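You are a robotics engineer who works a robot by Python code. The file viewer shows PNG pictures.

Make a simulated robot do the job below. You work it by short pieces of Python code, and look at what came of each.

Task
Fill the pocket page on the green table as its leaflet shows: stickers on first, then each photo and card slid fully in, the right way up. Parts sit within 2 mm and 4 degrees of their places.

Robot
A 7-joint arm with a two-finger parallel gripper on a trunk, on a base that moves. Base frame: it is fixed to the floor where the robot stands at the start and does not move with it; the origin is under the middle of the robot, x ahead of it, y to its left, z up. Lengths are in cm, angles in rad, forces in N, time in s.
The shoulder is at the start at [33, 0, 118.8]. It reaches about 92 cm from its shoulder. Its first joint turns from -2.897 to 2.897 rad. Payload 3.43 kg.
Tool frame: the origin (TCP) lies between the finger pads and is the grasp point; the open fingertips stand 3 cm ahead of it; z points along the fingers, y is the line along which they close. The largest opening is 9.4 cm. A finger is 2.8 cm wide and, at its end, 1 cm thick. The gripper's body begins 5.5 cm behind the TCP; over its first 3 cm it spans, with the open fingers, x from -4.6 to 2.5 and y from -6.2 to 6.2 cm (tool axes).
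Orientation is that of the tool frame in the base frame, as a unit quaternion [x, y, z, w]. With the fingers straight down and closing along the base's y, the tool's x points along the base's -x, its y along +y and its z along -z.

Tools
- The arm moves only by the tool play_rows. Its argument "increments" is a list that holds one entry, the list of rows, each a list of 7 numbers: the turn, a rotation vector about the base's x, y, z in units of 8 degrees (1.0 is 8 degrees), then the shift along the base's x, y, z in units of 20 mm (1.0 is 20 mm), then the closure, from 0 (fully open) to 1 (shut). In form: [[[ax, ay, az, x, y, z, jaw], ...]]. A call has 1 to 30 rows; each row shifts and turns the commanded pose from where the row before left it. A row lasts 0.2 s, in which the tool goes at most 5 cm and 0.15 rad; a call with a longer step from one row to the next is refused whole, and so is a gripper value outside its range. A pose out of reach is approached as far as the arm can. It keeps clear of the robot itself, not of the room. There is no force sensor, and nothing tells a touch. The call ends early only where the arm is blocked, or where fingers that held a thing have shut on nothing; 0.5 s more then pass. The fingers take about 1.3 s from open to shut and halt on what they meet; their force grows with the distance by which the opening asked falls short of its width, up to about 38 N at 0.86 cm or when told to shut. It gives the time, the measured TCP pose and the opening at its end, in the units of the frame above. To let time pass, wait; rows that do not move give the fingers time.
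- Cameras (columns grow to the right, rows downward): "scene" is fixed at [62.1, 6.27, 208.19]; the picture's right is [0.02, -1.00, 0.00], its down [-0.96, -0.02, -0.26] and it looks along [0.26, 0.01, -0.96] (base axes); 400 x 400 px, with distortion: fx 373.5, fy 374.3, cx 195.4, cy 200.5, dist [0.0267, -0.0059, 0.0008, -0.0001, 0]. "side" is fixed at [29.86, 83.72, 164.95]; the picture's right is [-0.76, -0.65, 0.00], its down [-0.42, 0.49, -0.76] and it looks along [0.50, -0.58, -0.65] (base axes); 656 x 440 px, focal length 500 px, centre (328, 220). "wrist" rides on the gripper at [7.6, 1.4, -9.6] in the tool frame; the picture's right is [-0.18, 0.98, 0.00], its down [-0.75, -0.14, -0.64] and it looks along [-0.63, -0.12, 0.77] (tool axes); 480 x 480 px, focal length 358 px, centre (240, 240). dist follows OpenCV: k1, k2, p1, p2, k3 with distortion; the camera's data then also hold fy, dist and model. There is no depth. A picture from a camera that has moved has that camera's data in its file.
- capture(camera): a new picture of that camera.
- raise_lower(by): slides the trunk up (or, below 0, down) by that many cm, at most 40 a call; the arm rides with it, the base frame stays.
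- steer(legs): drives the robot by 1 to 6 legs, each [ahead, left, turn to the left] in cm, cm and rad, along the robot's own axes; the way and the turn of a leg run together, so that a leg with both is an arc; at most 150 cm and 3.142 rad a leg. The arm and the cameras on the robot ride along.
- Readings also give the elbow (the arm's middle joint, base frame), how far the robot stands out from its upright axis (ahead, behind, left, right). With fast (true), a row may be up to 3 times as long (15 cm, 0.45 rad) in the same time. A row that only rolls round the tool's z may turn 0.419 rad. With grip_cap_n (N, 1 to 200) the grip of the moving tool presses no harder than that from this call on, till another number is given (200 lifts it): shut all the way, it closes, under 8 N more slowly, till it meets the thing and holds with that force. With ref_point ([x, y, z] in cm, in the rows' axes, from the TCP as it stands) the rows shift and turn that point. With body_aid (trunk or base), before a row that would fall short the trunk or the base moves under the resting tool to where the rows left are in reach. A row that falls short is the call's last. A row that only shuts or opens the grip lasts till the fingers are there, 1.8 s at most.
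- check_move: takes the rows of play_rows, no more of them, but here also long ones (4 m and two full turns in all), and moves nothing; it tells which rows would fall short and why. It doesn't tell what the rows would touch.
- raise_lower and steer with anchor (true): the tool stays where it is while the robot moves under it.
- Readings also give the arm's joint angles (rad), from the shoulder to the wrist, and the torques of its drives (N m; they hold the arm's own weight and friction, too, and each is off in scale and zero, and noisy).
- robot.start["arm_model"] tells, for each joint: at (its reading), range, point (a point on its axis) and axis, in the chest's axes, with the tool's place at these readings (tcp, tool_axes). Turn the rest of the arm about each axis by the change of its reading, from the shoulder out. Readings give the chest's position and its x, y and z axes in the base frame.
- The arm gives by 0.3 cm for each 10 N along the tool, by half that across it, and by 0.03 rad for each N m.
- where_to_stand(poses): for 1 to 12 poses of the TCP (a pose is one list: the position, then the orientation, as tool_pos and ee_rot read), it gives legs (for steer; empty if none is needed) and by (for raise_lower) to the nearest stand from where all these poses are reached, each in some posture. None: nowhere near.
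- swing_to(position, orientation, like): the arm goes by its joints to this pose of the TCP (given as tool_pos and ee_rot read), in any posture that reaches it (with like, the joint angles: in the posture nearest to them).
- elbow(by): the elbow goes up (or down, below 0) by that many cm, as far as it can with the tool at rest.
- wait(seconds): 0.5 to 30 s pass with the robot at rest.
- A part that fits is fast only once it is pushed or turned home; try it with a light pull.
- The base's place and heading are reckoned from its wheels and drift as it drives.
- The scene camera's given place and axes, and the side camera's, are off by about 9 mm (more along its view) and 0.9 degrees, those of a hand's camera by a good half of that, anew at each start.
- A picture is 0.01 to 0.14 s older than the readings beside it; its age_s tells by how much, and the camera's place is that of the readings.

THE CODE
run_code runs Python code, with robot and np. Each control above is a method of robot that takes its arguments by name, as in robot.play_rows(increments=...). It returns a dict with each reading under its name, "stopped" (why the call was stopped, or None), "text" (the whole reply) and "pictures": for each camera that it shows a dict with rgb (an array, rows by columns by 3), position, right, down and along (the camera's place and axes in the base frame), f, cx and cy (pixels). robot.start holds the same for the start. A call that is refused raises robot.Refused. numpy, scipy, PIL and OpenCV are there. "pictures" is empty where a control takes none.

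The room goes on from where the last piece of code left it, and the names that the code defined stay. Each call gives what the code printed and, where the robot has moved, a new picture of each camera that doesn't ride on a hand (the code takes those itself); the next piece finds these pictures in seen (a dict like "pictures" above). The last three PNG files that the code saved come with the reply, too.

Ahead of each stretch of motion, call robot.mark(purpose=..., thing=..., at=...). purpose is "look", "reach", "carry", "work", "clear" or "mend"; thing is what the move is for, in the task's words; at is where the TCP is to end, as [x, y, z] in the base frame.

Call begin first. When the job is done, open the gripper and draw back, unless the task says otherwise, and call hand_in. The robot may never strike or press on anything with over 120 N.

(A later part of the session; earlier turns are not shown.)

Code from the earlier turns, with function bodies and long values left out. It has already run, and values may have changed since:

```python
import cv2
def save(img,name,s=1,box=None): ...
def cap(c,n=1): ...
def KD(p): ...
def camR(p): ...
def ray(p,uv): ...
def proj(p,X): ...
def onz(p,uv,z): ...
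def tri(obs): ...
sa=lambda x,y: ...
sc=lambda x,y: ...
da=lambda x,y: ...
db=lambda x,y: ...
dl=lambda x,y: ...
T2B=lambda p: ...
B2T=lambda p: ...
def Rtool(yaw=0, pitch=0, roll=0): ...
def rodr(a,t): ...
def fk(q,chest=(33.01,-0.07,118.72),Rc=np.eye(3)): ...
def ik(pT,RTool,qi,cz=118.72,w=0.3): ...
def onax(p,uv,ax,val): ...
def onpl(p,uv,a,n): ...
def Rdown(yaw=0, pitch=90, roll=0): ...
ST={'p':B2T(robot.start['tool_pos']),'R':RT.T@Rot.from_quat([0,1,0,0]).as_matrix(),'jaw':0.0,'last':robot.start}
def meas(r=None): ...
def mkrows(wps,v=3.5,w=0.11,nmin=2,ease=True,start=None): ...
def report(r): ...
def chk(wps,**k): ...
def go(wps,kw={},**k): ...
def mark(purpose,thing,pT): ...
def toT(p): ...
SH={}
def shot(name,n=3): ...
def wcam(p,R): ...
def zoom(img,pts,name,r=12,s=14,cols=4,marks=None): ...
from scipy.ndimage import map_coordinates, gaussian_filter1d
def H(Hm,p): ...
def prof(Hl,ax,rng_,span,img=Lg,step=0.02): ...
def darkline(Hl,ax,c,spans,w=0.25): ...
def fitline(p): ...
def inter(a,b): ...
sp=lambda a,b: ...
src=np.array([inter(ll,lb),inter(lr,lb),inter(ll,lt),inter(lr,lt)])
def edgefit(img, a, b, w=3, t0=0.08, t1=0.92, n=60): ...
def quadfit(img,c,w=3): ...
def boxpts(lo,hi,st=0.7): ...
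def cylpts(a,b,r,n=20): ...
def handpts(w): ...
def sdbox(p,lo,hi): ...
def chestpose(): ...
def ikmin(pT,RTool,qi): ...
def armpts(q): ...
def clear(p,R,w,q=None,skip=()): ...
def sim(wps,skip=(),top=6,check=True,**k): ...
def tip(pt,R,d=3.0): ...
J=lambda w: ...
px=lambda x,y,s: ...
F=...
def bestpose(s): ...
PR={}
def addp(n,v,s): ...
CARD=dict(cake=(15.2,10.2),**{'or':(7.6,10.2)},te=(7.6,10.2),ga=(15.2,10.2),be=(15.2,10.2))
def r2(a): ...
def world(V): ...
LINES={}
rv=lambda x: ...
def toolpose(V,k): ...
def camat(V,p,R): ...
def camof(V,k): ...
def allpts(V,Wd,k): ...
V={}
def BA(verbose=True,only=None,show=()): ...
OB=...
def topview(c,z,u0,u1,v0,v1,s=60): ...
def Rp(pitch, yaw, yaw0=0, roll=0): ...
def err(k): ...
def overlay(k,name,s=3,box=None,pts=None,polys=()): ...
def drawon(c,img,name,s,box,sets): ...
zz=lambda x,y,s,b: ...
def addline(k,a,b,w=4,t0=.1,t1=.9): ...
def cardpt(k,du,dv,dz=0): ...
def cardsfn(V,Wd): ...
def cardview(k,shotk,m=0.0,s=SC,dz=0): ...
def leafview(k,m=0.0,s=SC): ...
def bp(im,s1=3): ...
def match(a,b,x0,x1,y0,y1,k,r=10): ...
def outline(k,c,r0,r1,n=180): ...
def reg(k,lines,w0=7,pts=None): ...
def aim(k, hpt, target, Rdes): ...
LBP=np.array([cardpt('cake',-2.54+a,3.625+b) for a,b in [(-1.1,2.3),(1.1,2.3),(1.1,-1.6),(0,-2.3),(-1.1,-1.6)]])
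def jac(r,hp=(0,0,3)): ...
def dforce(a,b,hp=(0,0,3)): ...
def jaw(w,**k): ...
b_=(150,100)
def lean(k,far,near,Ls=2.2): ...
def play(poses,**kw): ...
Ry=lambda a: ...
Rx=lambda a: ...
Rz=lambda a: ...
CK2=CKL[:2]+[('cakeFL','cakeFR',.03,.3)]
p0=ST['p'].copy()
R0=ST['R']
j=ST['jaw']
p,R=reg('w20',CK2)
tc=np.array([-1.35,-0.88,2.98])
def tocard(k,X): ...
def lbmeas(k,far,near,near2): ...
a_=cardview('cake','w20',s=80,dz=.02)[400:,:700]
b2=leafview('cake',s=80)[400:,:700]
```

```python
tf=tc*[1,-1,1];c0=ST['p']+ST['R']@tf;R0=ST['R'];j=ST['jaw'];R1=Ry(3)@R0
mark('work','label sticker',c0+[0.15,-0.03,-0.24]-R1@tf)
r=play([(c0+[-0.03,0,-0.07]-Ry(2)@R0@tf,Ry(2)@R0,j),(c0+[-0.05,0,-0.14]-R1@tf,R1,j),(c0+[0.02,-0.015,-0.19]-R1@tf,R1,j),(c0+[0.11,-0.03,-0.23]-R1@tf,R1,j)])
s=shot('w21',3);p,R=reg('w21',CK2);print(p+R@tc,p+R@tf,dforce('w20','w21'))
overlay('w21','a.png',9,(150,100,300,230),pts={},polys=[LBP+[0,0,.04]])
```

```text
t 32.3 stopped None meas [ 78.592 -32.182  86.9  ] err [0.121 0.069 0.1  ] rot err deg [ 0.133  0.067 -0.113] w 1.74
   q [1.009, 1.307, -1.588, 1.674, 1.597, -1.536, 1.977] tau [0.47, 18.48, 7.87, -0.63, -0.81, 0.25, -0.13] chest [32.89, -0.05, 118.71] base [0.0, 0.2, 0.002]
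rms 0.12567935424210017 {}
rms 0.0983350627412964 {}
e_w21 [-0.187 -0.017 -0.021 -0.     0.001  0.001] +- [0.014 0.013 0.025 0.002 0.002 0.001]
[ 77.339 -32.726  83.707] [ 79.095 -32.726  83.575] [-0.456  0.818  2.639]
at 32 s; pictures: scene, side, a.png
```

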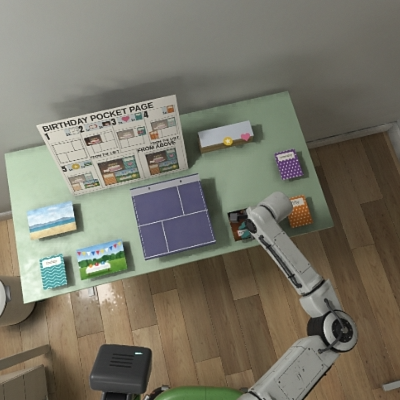

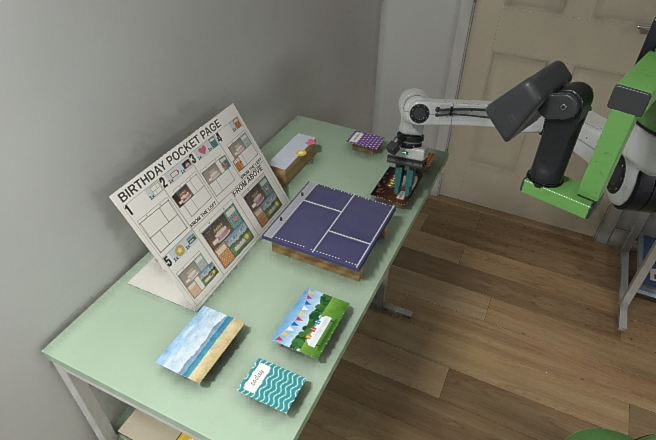

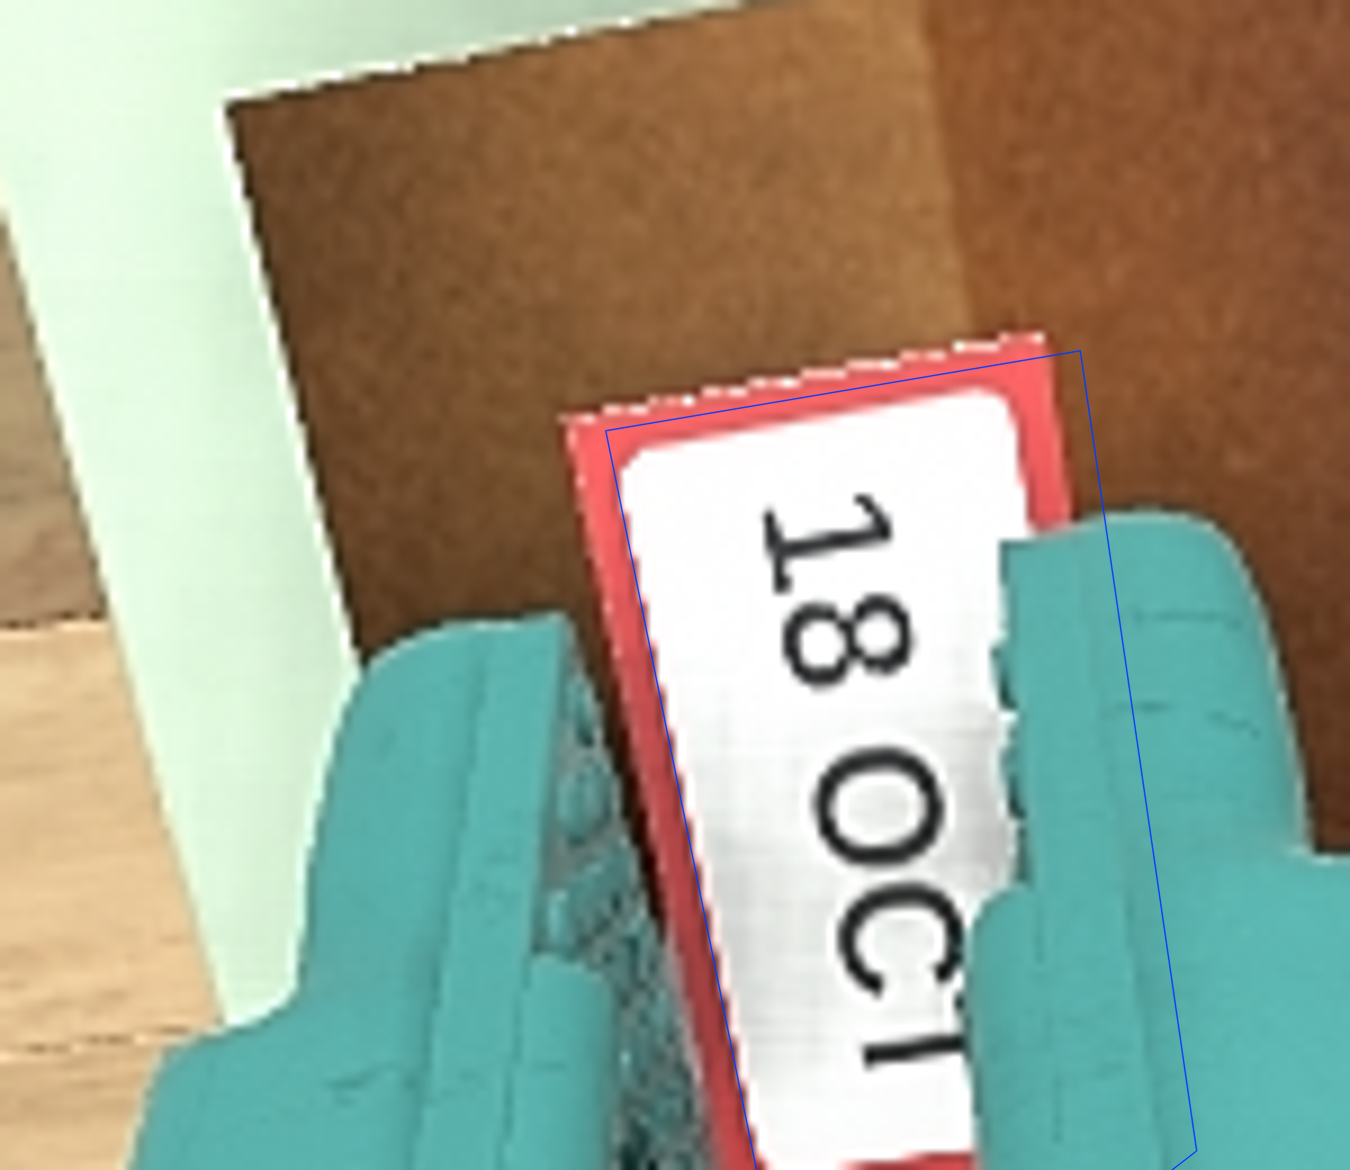

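```python
for k in ['w13','w14','w15','w16','w17','w18','w19','w20','w21']:
    c=camof(V,k);A_,B_=proj(c,[[73.9,-26,V['zt'][0]],[73.9,-31,V['zt'][0]]]);l=edgefit(c['rgb'],A_,B_,10)
    m=(A_+B_)/2;m=m-(m@l[:2]+l[2])*l[:2];print(k,onz(c,m,V['zt'][0]))
cD=camof(V,'D');o=world(V)
for k in ['start','w8','w9','w10','w11','w16','w17','w18','w19','w20','w21']:
    A_,B_=proj(cD,[o['cakeBL'],o['cakeBR']]);img=SH[k]['d']['rgb'].mean(2);d=(B_-A_)/np.linalg.norm(B_-A_);nn=np.array([-d[1],d[0]]);t=np.linspace(-2.5,2.5,51)
    pr=np.mean([map_coordinates(img,((A_+(B_-A_)*a)+t[:,None]*nn).T[::-1],order=1) for a in np.linspace(.08,.8,80)],0)
    print(k,round(float(np.trapezoid((pr-pr[-1])/(pr[0]-pr[-1]),t)),3),end='; ')
print('px/cm',(proj(cD,o['cakeBL']+[1,0,0])-proj(cD,o['cakeBL']))@nn)
overlay('w21','a.png',2.5)
```

```text
w13 [ 73.525 -28.384  80.054]
w14 [ 73.579 -28.389  80.054]
w15 [ 73.588 -28.388  80.054]
w16 [ 73.581 -28.388  80.054]
w17 [ 73.631 -28.385  80.054]
w18 [ 73.582 -28.389  80.054]
w19 [ 73.515 -28.395  80.054]
w20 [ 73.514 -28.393  80.054]
w21 [ 73.517 -28.394  80.054]
start 2.628; w8 2.627; w9 2.622; w10 2.624; w11 2.701; w16 2.62; w17 2.605; w18 2.432; w19 2.106; w20 2.035; w21 2.003; px/cm [-3.422]
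at 32 s; pictures: a.png
```

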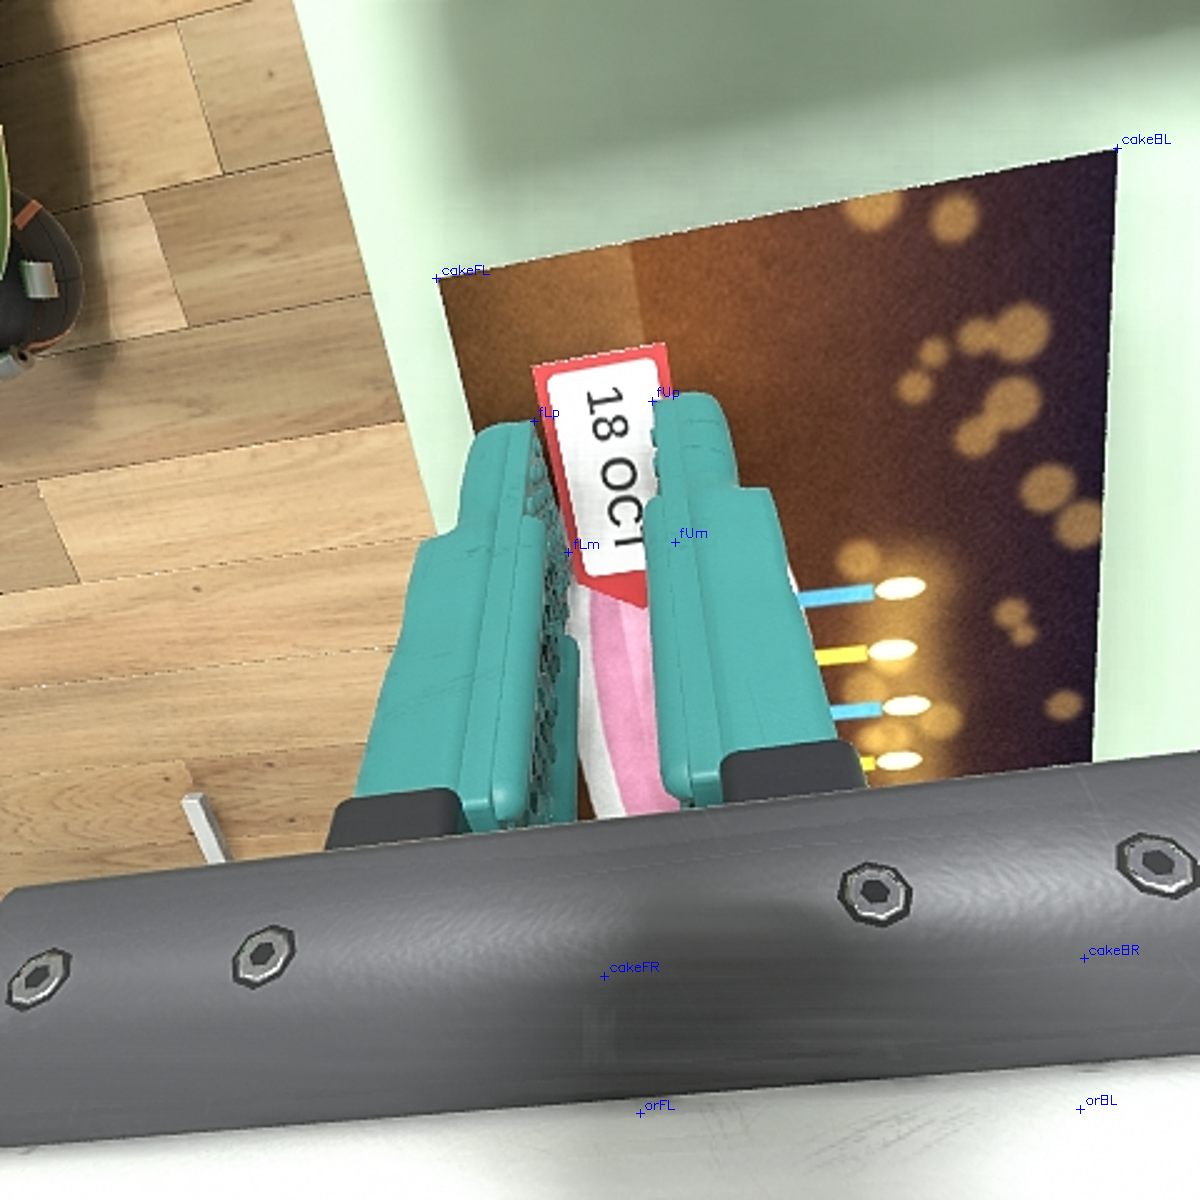

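```python
p0=ST['p'].copy();R0=ST['R']
r=play([(p0+[0.02,-0.01,0.05],R0,j),(p0+[0.11,-0.04,0.06],R0,j)])
s=shot('w22',3);p,R=reg('w22',CK2);print(p+R@tc,p+R@tf,dforce('w20','w22'))
overlay('w22','a.png',9,(150,100,300,230),pts={},polys=[LBP+[0,0,.04]])
def cakeshift(k):
    A_,B_=proj(cD,[o['cakeBL'],o['cakeBR']]);img=SH[k]['d']['rgb'].mean(2);d=(B_-A_)/np.linalg.norm(B_-A_);nn=np.array([-d[1],d[0]]);t=np.linspace(-2.5,2.5,51)
    pr=np.mean([map_coordinates(img,((A_+(B_-A_)*a)+t[:,None]*nn).T[::-1],order=1) for a in np.linspace(.08,.8,80)],0)
    return (float(np.trapezoid((pr-pr[-1])/(pr[0]-pr[-1]),t))-2.628)/-3.42
print(cakeshift('w21'),cakeshift('w22'))
```

```text
t 32.9 stopped None meas [ 78.63  -32.306  86.86 ] err [ 0.05  -0.015  0.   ] rot err deg [ 0.133  0.067 -0.113] w 1.74
   q [1.007, 1.307, -1.587, 1.669, 1.597, -1.538, 1.976] tau [-0.13, 18.63, 8.53, -0.6, -0.78, 0.18, -0.18] chest [32.89, -0.05, 118.71] base [0.0, 0.2, 0.002]
rms 0.15508774802535474 {}
rms 0.08017781129769327 {}
e_w22 [-0.205  0.017 -0.074  0.     0.001 -0.   ] +- [0.014 0.013 0.025 0.002 0.002 0.001]
[ 77.353 -32.737  83.698] [ 79.108 -32.735  83.565] [-0.241  0.68   1.285]
0.18275430313150473 0.27036751065859366
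at 33 s; pictures: scene, side, a.png
```

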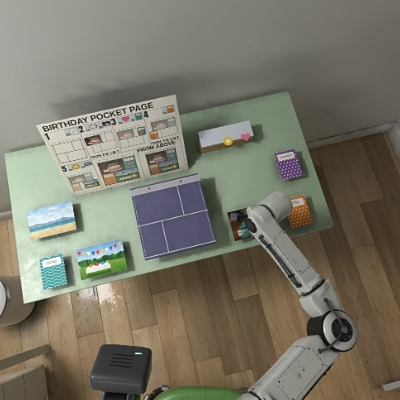

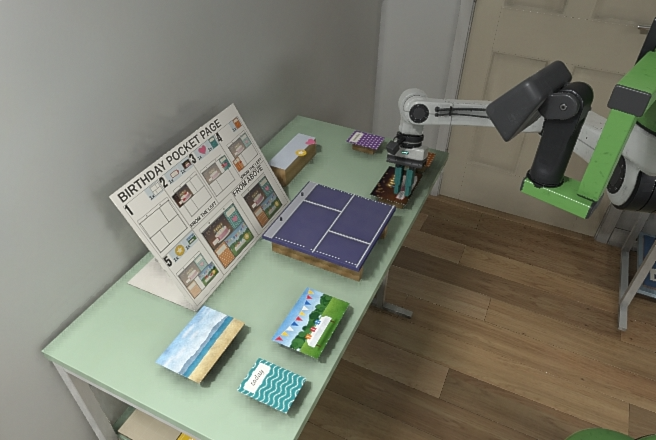

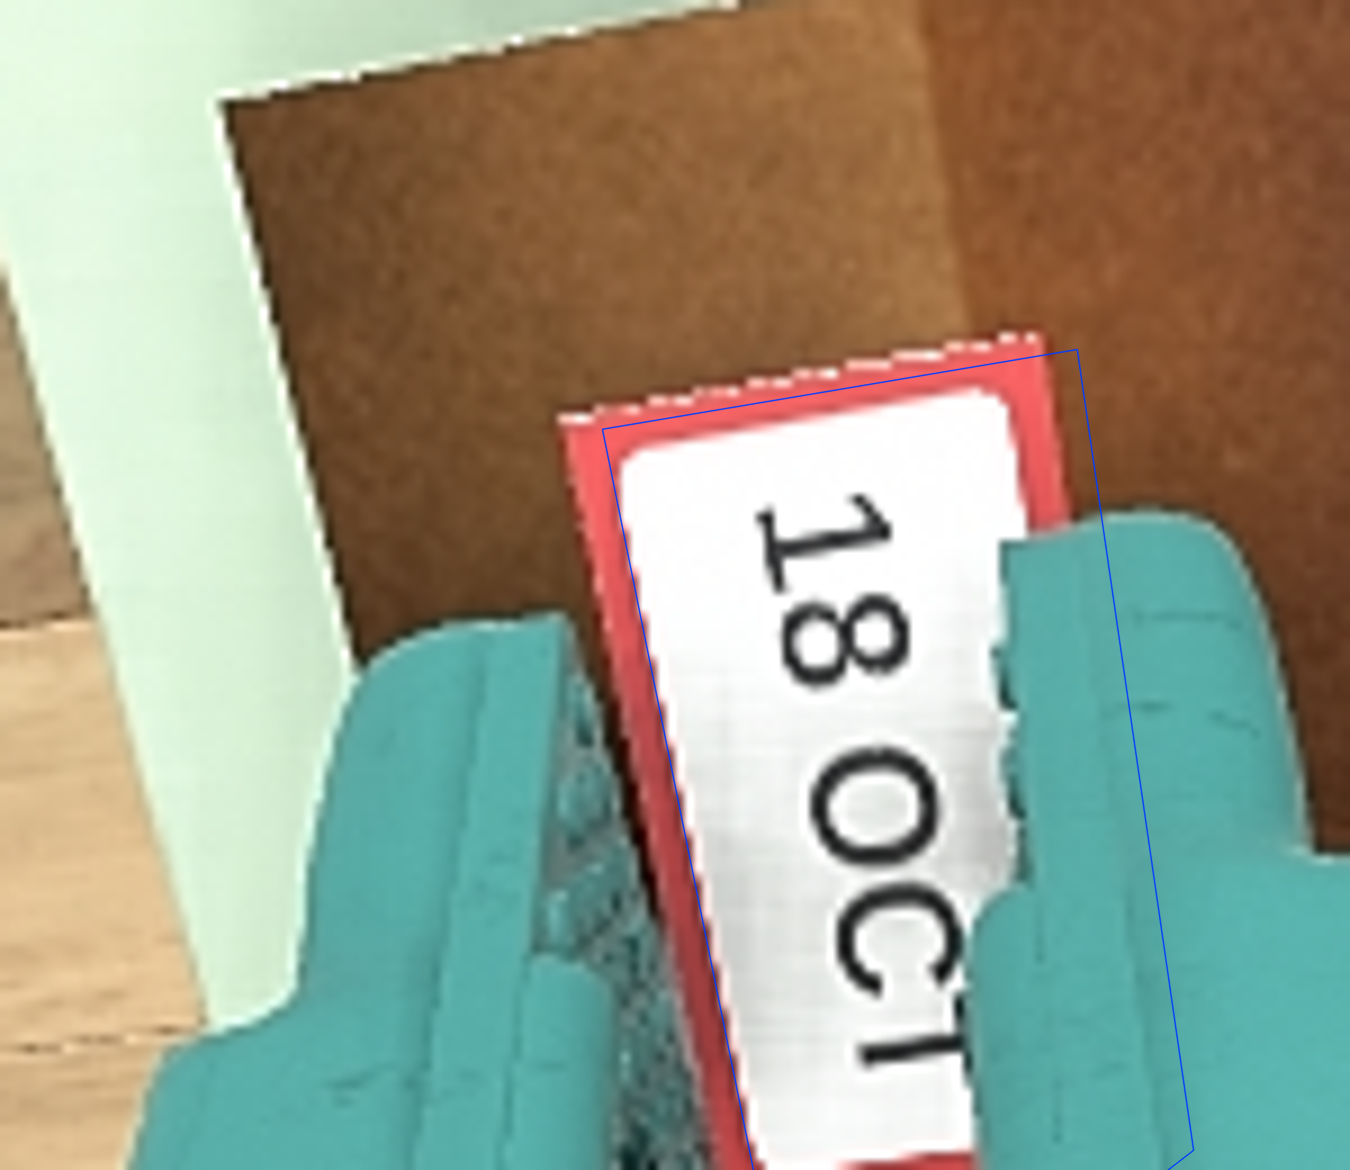

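```python
def edgepos(im,ax,lo,hi,a,b,k='cake',s=80,ch=1,sig=3):
    w,h=CARD[k];g=im[...,ch].astype(float)
    if ax==1:
        i0,i1=int((h/2-hi)*s),int((h/2-lo)*s);pr=g[:,int((a+w/2)*s):int((b+w/2)*s)].mean(1)
    else:
        i0,i1=int((lo+w/2)*s),int((hi+w/2)*s);pr=g[int((h/2-b)*s):int((h/2-a)*s)].mean(0)
    d=np.abs(gaussian_filter1d(pr,sig,order=1));i=i0+np.argmax(d[i0:i1]);x=i+.5+0.5*(d[i-1]-d[i+1])/(d[i-1]-2*d[i]+d[i+1])
    return round(float(h/2-x/s if ax==1 else x/s-w/2),3)
for nm,im0,im in [('leaf',leafview('cake',s=80),leafview('cake',s=80))]+[(k,cardview('cake',k,s=80),cardview('cake',k,s=80,dz=.04)) for k in ['w20','w21','w22']]:
    t_,b3=edgepos(im,1,-2,-1.55,-5.55,-5.25),edgepos(im,1,-3.7,-3.2,-5.5,-4);l_,r_=edgepos(im,0,-5.85,-5.5,-3.3,-1.9),edgepos(im,0,-2.3,-1.85,-3.3,-2.7)
    print(nm,'panel',t_,b3,l_,r_,'centre',round((t_+b3)/2,3),round((l_+r_)/2,3),'horizon',edgepos(im0,1,-2.3,-1.5,-7.0,-6.2),'pink bottom',edgepos(im0,1,-4.05,-3.5,-0.6,0.4))
im0=cardview('cake','w1',s=80);print('w1',edgepos(im0,1,-2.3,-1.5,-7.0,-6.2),edgepos(im0,1,-4.05,-3.5,-0.6,0.4))
# shape of the leaflet picture on the leaflet plane
a,b,c=V['lfTL'],V['lfTR'],V['lfBL'];ln=np.cross(b-a,c-a);ln/=np.linalg.norm(ln)
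Q=np.array([onpl(camof(V,'w3'),uv,V['lfH'],ln) for uv in src]);print([np.linalg.norm(Q[i]-Q[j]) for i,j in [(0,1),(2,3),(0,2),(1,3)]])
```

```text
leaf panel -1.647 -3.522 -5.673 -2.064 centre -2.584 -3.869 horizon -1.89 pink bottom -3.853
w20 panel -1.785 -3.625 -5.807 -2.119 centre -2.705 -3.963 horizon -1.913 pink bottom -3.868
w21 panel -1.787 -3.624 -5.824 -2.174 centre -2.705 -3.999 horizon -1.913 pink bottom -3.864
w22 panel -1.787 -3.625 -5.819 -2.169 centre -2.706 -3.994 horizon -1.915 pink bottom -3.862
w1 -1.912 -3.84
[np.float64(10.424538185866309), np.float64(10.414300264934631), np.float64(10.362160323678877), np.float64(10.316698166901446)]
at 33 s; pictures: none, as the robot has not moved
```

```python
for n,uv in dict(or1=da(1063,390),or2=da(1222,430),ck=da(1060,690),pd1=da(155,985),pd2=da(768,1198),pd3=da(945,900)).items(): print(n,onz(cD,np.array(uv)-.42,V['zt'][0]))
print(o['cakeFL'],o['orFL'],o['orBL'])
c0=ST['p']+ST['R']@tf   # commanded place of the touching corner, about 1 N
Rv=Rp(88,0);ctr=c0+[-0.55,1.0,0]
mark('work','label sticker',tip(ctr+[0,0,-0.4],Rv,2.98))
r=go([(ST['p']+[0,0,0.5],ST['R'],None,0.5),(tip(ctr+[0,0,0.8],Rp(90,8),2.98),Rp(90,8),1.0),(tip(ctr+[0,0,0.5],Rv,2.98),Rv,1.0),(tip(ctr+[0,0,-0.4],Rv,2.98),Rv,1.0,0.25)],w=0.12)
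r=robot.wait(seconds=0.6);report(r)
s=shot('w23',3);print(dforce('w20','w23'),cakeshift('w23'));p,R=reg('w23',CK2,10);print(p+R@[0,0,2.98])
overlay('w23','a.png',9,(150,100,300,230),pts={},polys=[LBP+[0,0,.04]])
```

```text
or1 [ 84.587 -49.586  80.054]
or2 [ 77.533 -49.744  80.054]
ck [ 77.831 -30.084  80.054]
pd1 [100.706  -0.533  80.054]
pd2 [77.56  -0.744 80.054]
pd3 [ 77.524 -16.876  80.054]
[ 75.984 -27.821  83.452] [ 76.114 -47.642  83.452] [ 86.256 -47.565  83.452]
t 34.9 stopped None meas [ 78.725 -31.731  86.58 ] err [0.154 0.016 0.437] rot err deg [ 0.117 -0.222 -0.244] w 0.03
   q [1.026, 1.349, -1.714, 1.878, 1.295, -1.475, 2.185] tau [-0.18, 14.15, 5.31, -1.19, -0.77, 0.31, -0.23] chest [32.93, -0.08, 118.72] base [0.0, 0.2, 0.002]
t 35.5 stopped None meas [ 78.734 -31.733  86.56 ] err [0.164 0.013 0.417] rot err deg [-0.044 -0.201 -0.247] w 0.03
   q [1.026, 1.349, -1.714, 1.876, 1.295, -1.475, 2.185] tau [-0.03, 15.29, 5.42, -1.73, -0.67, 0.4, -0.18] chest [32.93, -0.08, 118.71] base [0.0, 0.2, 0.002]
[-3.222  2.355 12.318] 0.32023000945350066
rms 0.1514703139423283 {}
rms 0.13978982258575773 {}
e_w23 [-0.311  0.023 -0.03   0.     0.002  0.001] +- [0.013 0.014 0.022 0.002 0.002 0.001]
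[ 78.601 -31.736  83.533]
at 36 s; pictures: scene, side, a.png
```

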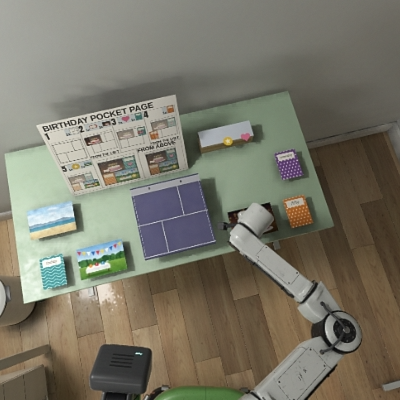

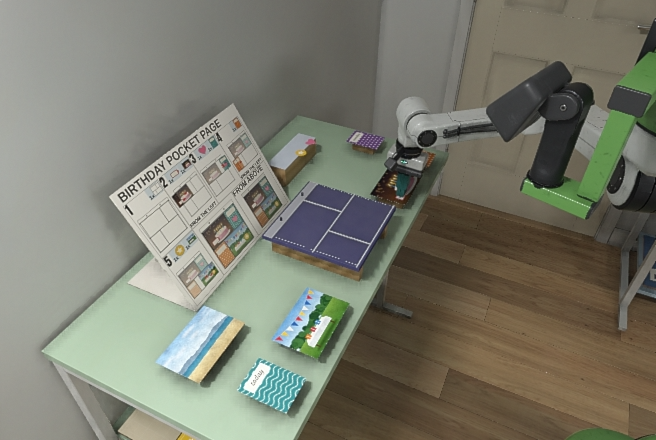

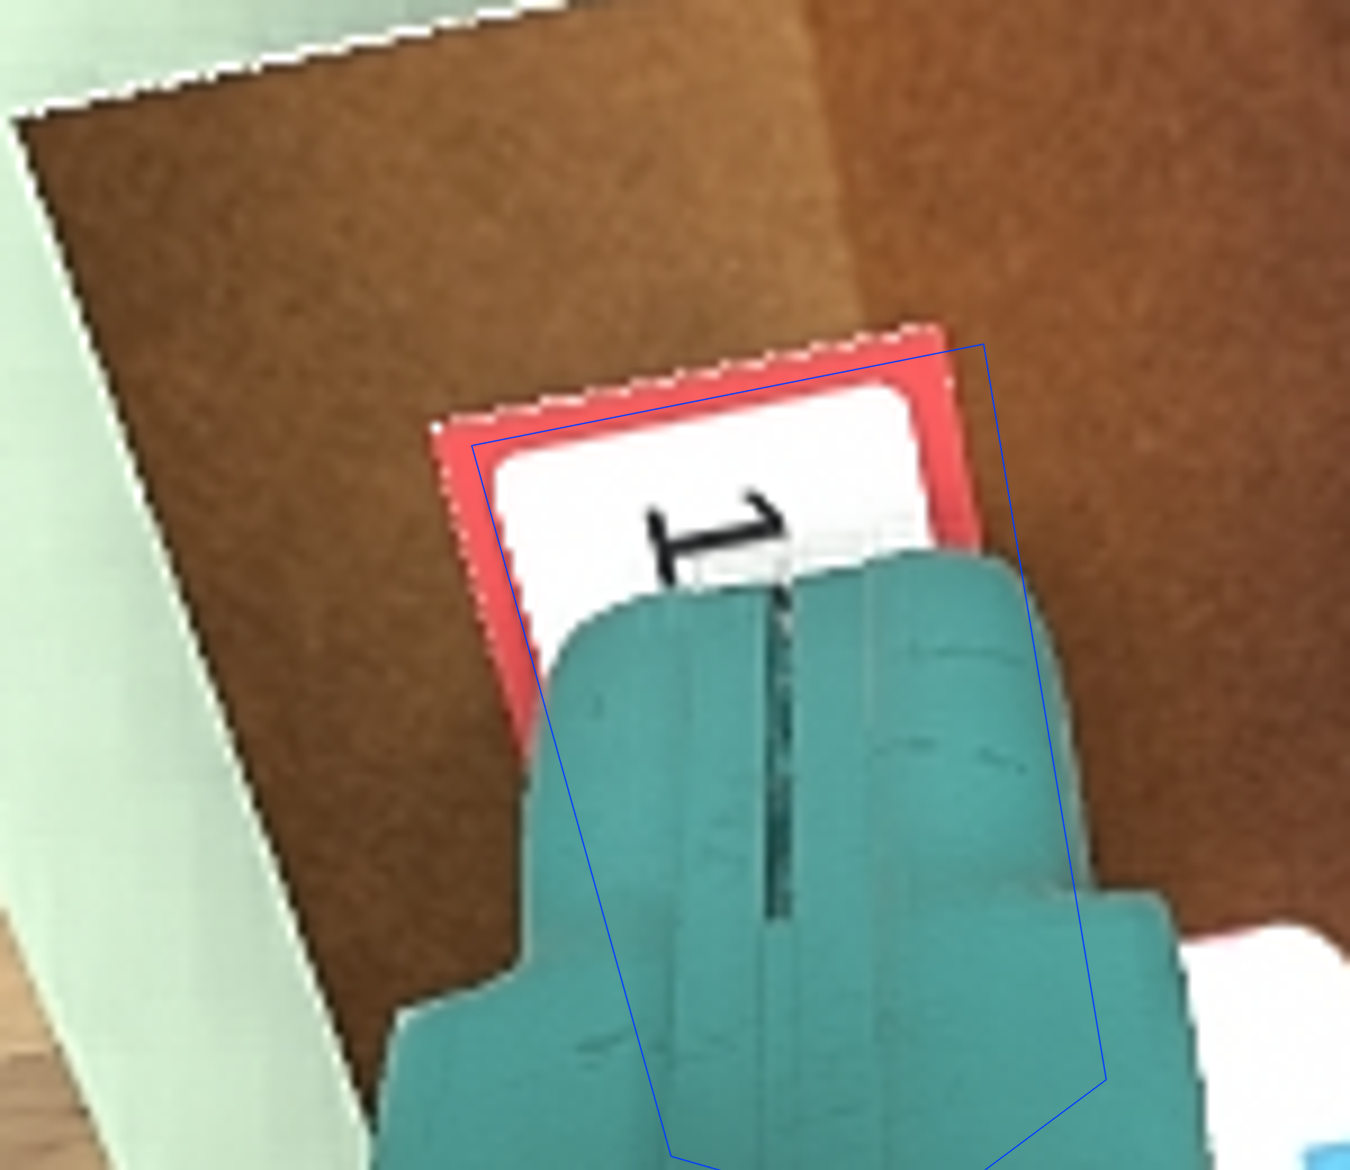

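```python
# shots registered to the (since shifted) photo are left out of the global map
OLD={}
for k in ['w%d'%i for i in range(11,24)]:
    OLD[k]=LINES.pop(k,None);PR.pop('e_'+k,None)
OB['stblock']=([110.55,-43.8,80],[116.5,-24.8,85.96]);OB['board']=([76.7,-21.3,86.5],[101.2,2.5,87.56])
for k in ['cake','orange','purple','garden','teal','beach']: OB[k][1][2]=83.5
Rg=Rp(12,0);pg_=tip([109.9,-40.8,86.42],Rg,2.98)
Ra=Rp(28,0);pa=tip([105.5,-40.8,89.3],Ra)
path=[(ST['p']+[0,0,1.5],ST['R'],None,1.0),(ST['p']+[6,-1.5,5],Rp(72,0)),(pa,Ra,J(2.6))]
sim(path);sim(path+[(pg_,Rg)])
qn=np.array([0.69,1.0,-1.3,1.1,1.0,-0.3,1.5])
for yaw,pt in [(0,12),(0,15),(6,12)]:
  for vv in (-40.8,-34.3):
    R=Rp(pt,yaw);p=tip([109.9,vv,86.4],R);q,e=ikmin(p,R,qn)
    print(yaw,pt,vv,np.round(q,2),round(e,2),[(k,round(float(v),1)) for k,v in sorted(clear(p,R,1.5,q,('stblock',)).items(),key=lambda x:x[1])[:3]])
```

```text
13 rows; end q [ 0.81  1.12 -1.5   1.23  0.79 -0.43  1.94] ik err 0.0
   [(('flo', 'cake'), (-0.04, 0)), (('fup', 'cake'), (-0.01, 0)), (('flo', 'table'), (3.46, 0)), (('fup', 'table'), (3.49, 0)), (('flo', 'stblock'), (6.07, 12)), (('fup', 'stblock'), (6.31, 12))]
13 rows: every row is in reach
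16 rows; end q [ 0.6   1.03 -1.44  0.82  0.81  0.06  1.83] ik err 0.01
   [(('flo', 'cake'), (-0.05, 0)), (('fup', 'cake'), (-0.02, 0)), (('flo', 'stblock'), (0.9, 15)), (('wrist', 'cake'), (1.41, 15)), (('fup', 'stblock'), (1.76, 15)), (('fore', 'cake'), (2.31, 15))]
16 rows: every row is in reach
0 12 -40.8 [ 0.61  1.03 -1.37  0.88  1.12 -0.01  1.47] 0.03 [(('rail', 'table'), 3.4), (('wrist', 'cake'), 3.5), (('body', 'table'), 3.8)]
0 12 -34.3 [ 0.5   0.79 -0.94  1.04  0.6  -0.21  1.58] 0.03 [(('cam', 'board'), 3.3), (('rail', 'table'), 3.4), (('fore', 'board'), 3.5)]
0 15 -40.8 [ 0.6   1.01 -1.28  0.89  1.07 -0.12  1.46] 0.01 [(('rail', 'table'), 3.9), (('body', 'table'), 4.4), (('wrist', 'cake'), 4.7)]
0 15 -34.3 [ 0.51  0.81 -0.97  1.05  0.57 -0.27  1.65] 0.03 [(('cam', 'board'), 3.8), (('wrist', 'board'), 3.9), (('rail', 'table'), 3.9)]
6 12 -40.8 [ 0.49  0.97 -0.74  0.75  1.64 -0.44  0.5 ] 0.13 [(('wrist', 'cake'), 2.6), (('rail', 'table'), 3.3), (('body', 'table'), 3.7)]
6 12 -34.3 [ 0.63  0.96 -1.31  1.03  1.05 -0.09  1.46] 0.01 [(('wrist', 'cake'), 3.3), (('rail', 'table'), 3.3), (('body', 'table'), 3.7)]
at 36 s; pictures: scene, side
```

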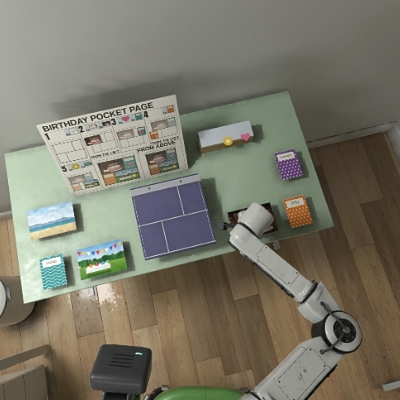

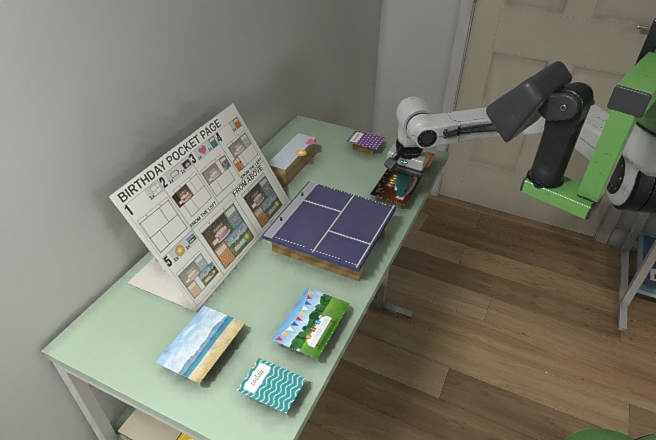

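```python
mark('clear','label sticker',ST['p']+[0.5,0,3])
r=go([(ST['p']+[0,0,1.0],ST['R'],None,0.8),(ST['p']+[1.2,-0.3,3],Rp(84,0),J(2.6))],v=1.5)
s=shot('w24',2);overlay('w24','a.png',2.5,pts={})
```

```text
t 36.9 stopped None meas [ 80.043 -32.141  89.07 ] err [ 0.272 -0.094 -0.073] rot err deg [-0.208  0.058 -0.236] w 2.65
   q [1.033, 1.363, -1.667, 1.895, 1.283, -1.466, 2.187] tau [0.55, 17.84, 9.24, 0.26, -1.19, 0.24, -0.06] chest [32.97, -0.09, 118.69] base [0.0, 0.2, 0.002]
at 37 s; pictures: scene, side, a.png
```

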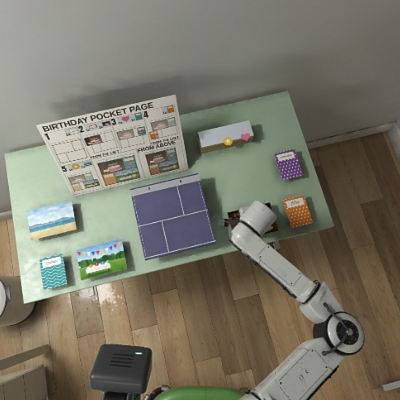

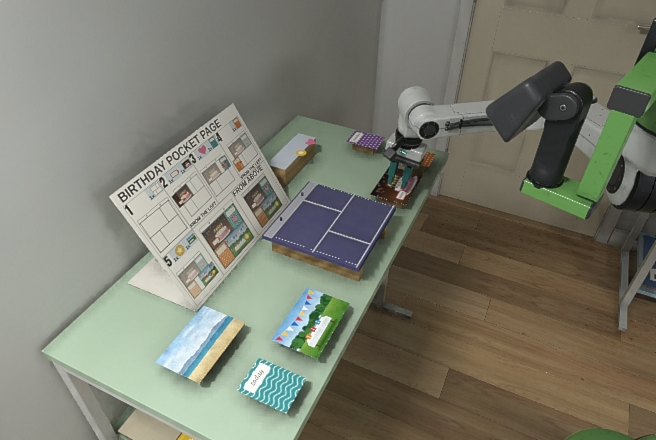

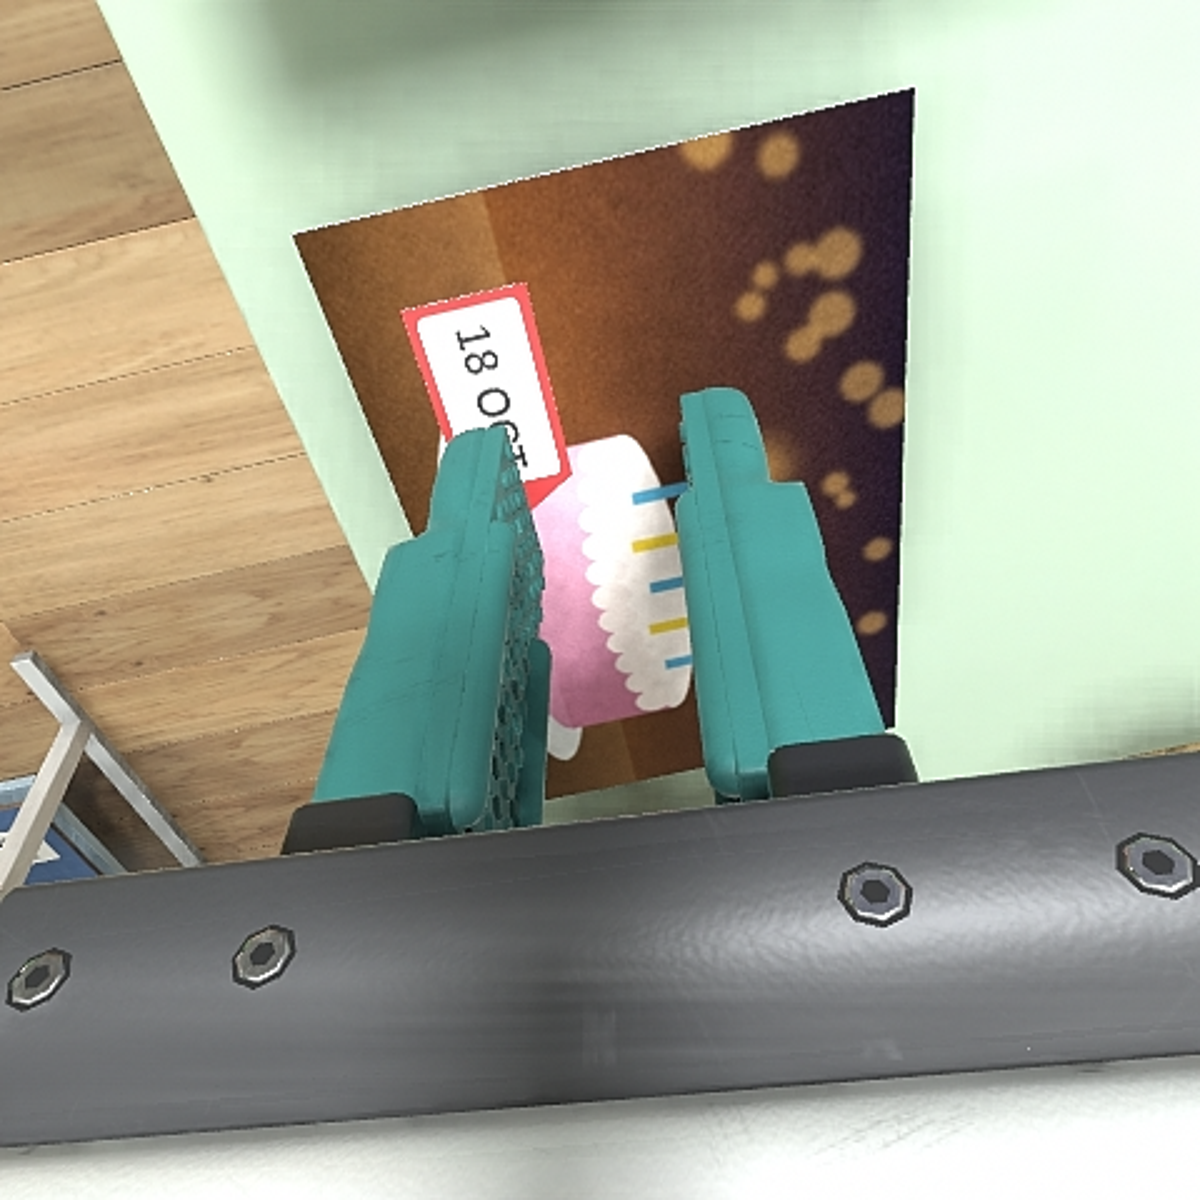

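```python
mark('reach','heart sticker',pg_)
r=go([(ST['p']+[7,-2,2.5],Rp(68,0)),(pa,Ra,J(2.6))])
s=shot('w25',3);overlay('w25','a.png',3)
sim([(pg_,Rg)]);sim([(tip([109.9,-40.8,86.5],Rp(14,0),2.98),Rp(14,0))])
```

```text
t 39.4 stopped None meas [102.885 -40.637  90.81 ] err [0.034 0.163 0.102] rot err deg [ 0.029 -0.029 -0.1  ] w 2.65
   q [0.81, 1.098, -1.464, 1.234, 0.782, -0.454, 1.923] tau [0.6, 21.43, 8.03, 2.64, -1.1, 0.89, -0.07] chest [32.98, -0.08, 118.73] base [0.0, 0.2, 0.002]
5 rows; end q [ 0.6   1.03 -1.43  0.82  0.82  0.06  1.83] ik err 0.01
   [(('flo', 'stblock'), (0.9, 4)), (('wrist', 'cake'), (1.48, 4)), (('fup', 'stblock'), (1.76, 4)), (('fore', 'cake'), (2.36, 4)), (('rail', 'table'), (3.39, 4)), (('body', 'table'), (3.81, 4))]
5 rows: every row is in reach
4 rows; end q [ 0.61  1.04 -1.44  0.85  0.83  0.01  1.83] ik err 0.01
   [(('flo', 'stblock'), (0.95, 3)), (('fup', 'stblock'), (1.82, 3)), (('wrist', 'cake'), (2.37, 3)), (('fore', 'cake'), (3.23, 3)), (('rail', 'table'), (3.8, 3)), (('flo', 'table'), (4.26, 3))]
4 rows: every row is in reach
at 39 s; pictures: scene, side, a.png
```

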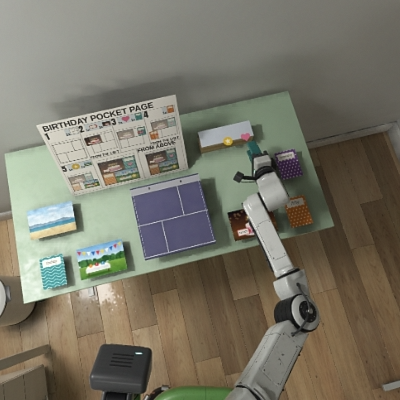

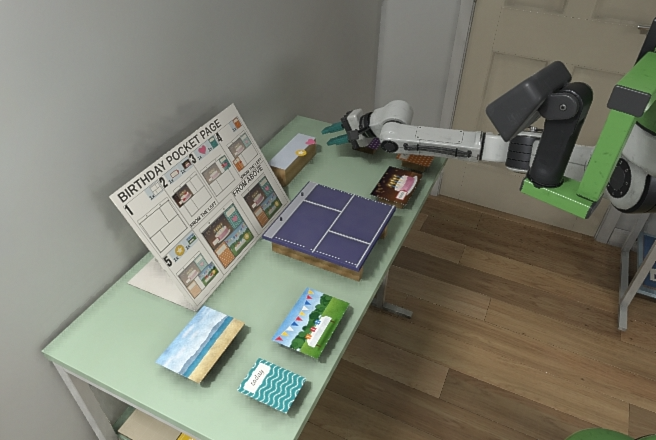

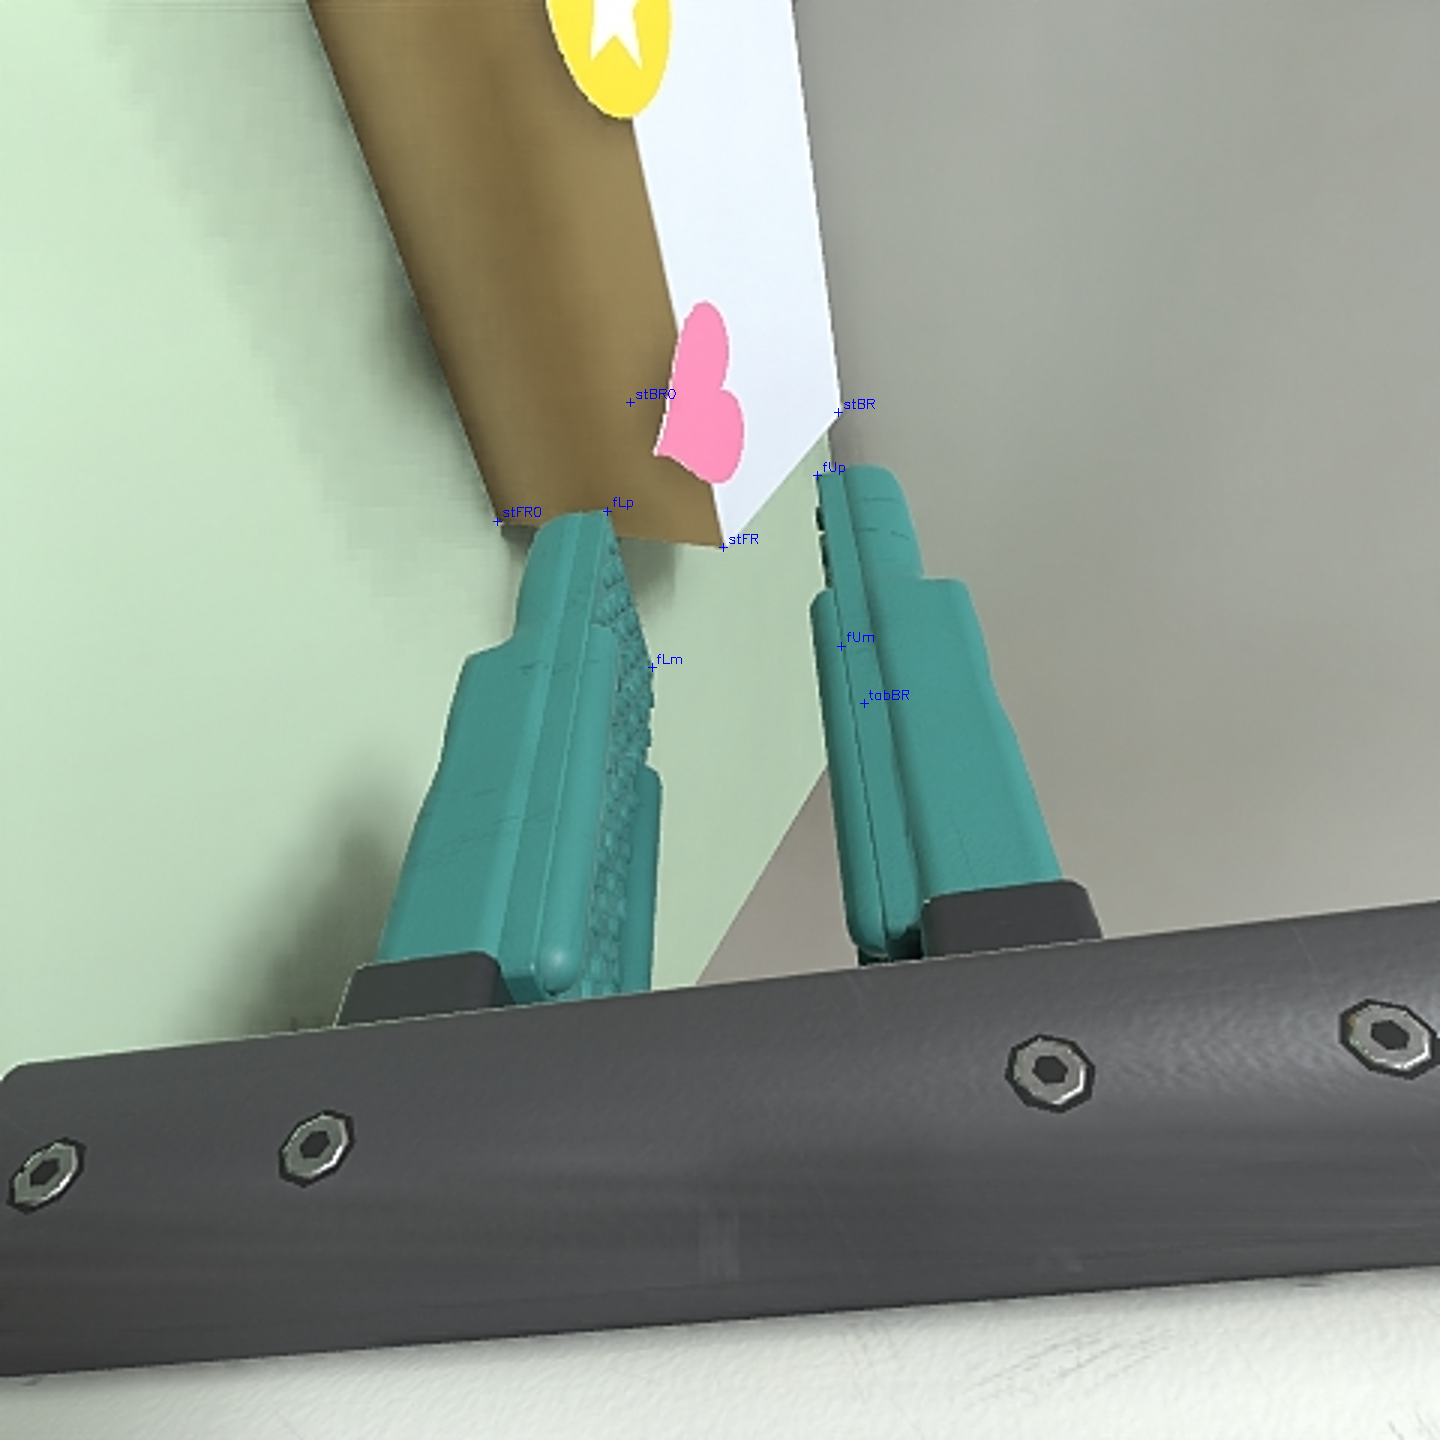

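```python
F['w25']=dict(stFR=px(724,547,3),stBR=px(841,412,3),stFR0=px(499,522,3),fLp=px(607,511,3),fUp=px(818,475,3))
addline('w25','stFL','stFR',3,.62,.74);addline('w25','stFL0','stFR0',4,.55,.95);addline('w25','stBL','stBR',4,.62,.95)
BA(False,show=['he','st','e_w25','zc','zt','star','fing'])
tt=np.linspace(0,2*np.pi,120,endpoint=False)
HS=np.c_[16*np.sin(tt)**3,13*np.cos(tt)-5*np.cos(2*tt)-2*np.cos(3*tt)-np.cos(4*tt)]*3.4/32;HS[:,1]-=(HS[:,1].max()+HS[:,1].min())/2  # x right,y up, bbox centred
print(HS.min(0),HS.max(0))
def fitshape(score,S,x0,s,org,valid=None,scale=True):
    # score: 0..1 image, s px/cm, org: (x,y) of the top-left corner; returns x,y,angle(deg),scale
    hh,ww=score.shape;sc_=cv2.GaussianBlur(score.astype(np.float32),(0,0),2)
    def rend(x):
        Q=(S*x[3])@r2(np.radians(x[2])).T+x[:2];uv=np.c_[(Q[:,0]-org[0])*s,(org[1]-Q[:,1])*s]*4-.5
        m=np.zeros((hh*4,ww*4),np.uint8);cv2.fillPoly(m,[np.round(uv*16).astype(np.int32)],255,8,4)
        return cv2.GaussianBlur(cv2.resize(m,(ww,hh),interpolation=cv2.INTER_AREA).astype(np.float32)/255,(0,0),3)
    x=np.array(x0,float);st_=np.array([.02,.02,.7,.01]);vm=np.ones_like(sc_) if valid is None else valid
    for it in range(15):
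        e=((sc_-rend(x))*vm).ravel();nn=4 if scale else 3
        Jm=np.array([((rend(x+np.eye(4)[i]*st_[i])-rend(x-np.eye(4)[i]*st_[i]))*vm).ravel()/(2*st_[i]) for i in range(nn)]).T
        x[:nn]+=np.linalg.lstsq(Jm,e,rcond=None)[0]
    return x
def pink(im,lo=25,hi=85):
    f=im.astype(float);return np.clip(((f[...,0]+f[...,2])/2-f[...,1]-lo)/(hi-lo),0,1)
im=topview(camof(V,'w25'),V['st'][3]+.04,108.5,113,-43.5,-38.5,60);hx=fitshape(pink(im,0,70),HS,[40.8,110.8,0,1],60,(38.5,113));print('heart on liner',hx)
im2=leafview('te',s=60)[250:540,70:390];print('leaflet heart',fitshape(pink(im2,-25,50),HS,[0,-1.5,0,1],60,(-3.8+70/60,5.1-250/60)))
a5=np.radians(90+36*np.arange(10));SS=np.c_[np.cos(a5),np.sin(a5)]*np.array([1.12,0.5]*5)[:,None];CS=np.c_[np.cos(tt),np.sin(tt)]*1.6
im3=leafview('ga',s=60)[300:550,580:840];f3=im3.astype(float);org3=(-7.6+580/60,5.1-5);yy,xx=np.mgrid[:250,:260];rr=np.hypot(xx/60+org3[0]-4.23,org3[1]-yy/60+2.02)
print('leaflet star',fitshape(np.clip((f3[...,2]-75)/110,0,1)*(rr<1.35),SS,[4.2,-2,0,1],60,org3))
im4=topview(camof(V,'w4'),V['st'][3]+.04,108.5,113,-36.5,-32,60);f4=im4.astype(float);yy,xx=np.mgrid[:im4.shape[0],:im4.shape[1]];rr=np.hypot(xx/60+32+V['star'][1],113-yy/60-V['star'][0])
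sx=fitshape(np.clip((f4[...,2]-85)/160,0,1)*(rr<1.35),SS,[34.2,110.7,0,1],60,(32,113));print('star on liner',sx)
save(np.hstack([cv2.resize(x,(400,400)) for x in (im,im2,im3,im4)]),'a.png',0.9)
```

```text
w25 stFL stFR [ 4.09 -0.84 -5.77]
w25 stFL0 stFR0 [ 0.08  0.02 -0.05]
w25 stBL stBR [-1.49 -1.29 -1.1 ]
rms 0.4834606749835194 {('w2', 'star'): [-1.3, -0.5], ('w25', 'stFL-stFR'): [-3.8, 1.1, 6.0]}
he [ 0.417 -0.042 -0.063 -0.001 -0.001 -0.   ] +- [0.04  0.026 0.07  0.002 0.002 0.001]
zt [80.071] +- [0.067]
zc [83.459] +- [0.076]
fing [1.38  2.947 0.072 0.124] +- [0.014 0.047 0.012 0.037]
st [110.544 -24.787   0.002  85.959  18.937   5.967] +- [0.083 0.039 0.003 0.05  0.06  0.042]
star [110.655 -34.204] +- [0.089 0.064]
e_w25 [ 0.037 -0.001 -0.03   0.001  0.001 -0.001] +- [0.05  0.054 0.043 0.002 0.002 0.002]
[-1.7   -1.536] [1.7   1.536]
heart on liner [ 40.822 110.549   0.731   1.003]
leaflet heart [ 0.03  -1.518  0.521  1.005]
leaflet star [ 4.265 -2.021  0.13   0.898]
star on liner [ 34.253 110.694   0.208   1.016]
at 39 s; pictures: a.png
```

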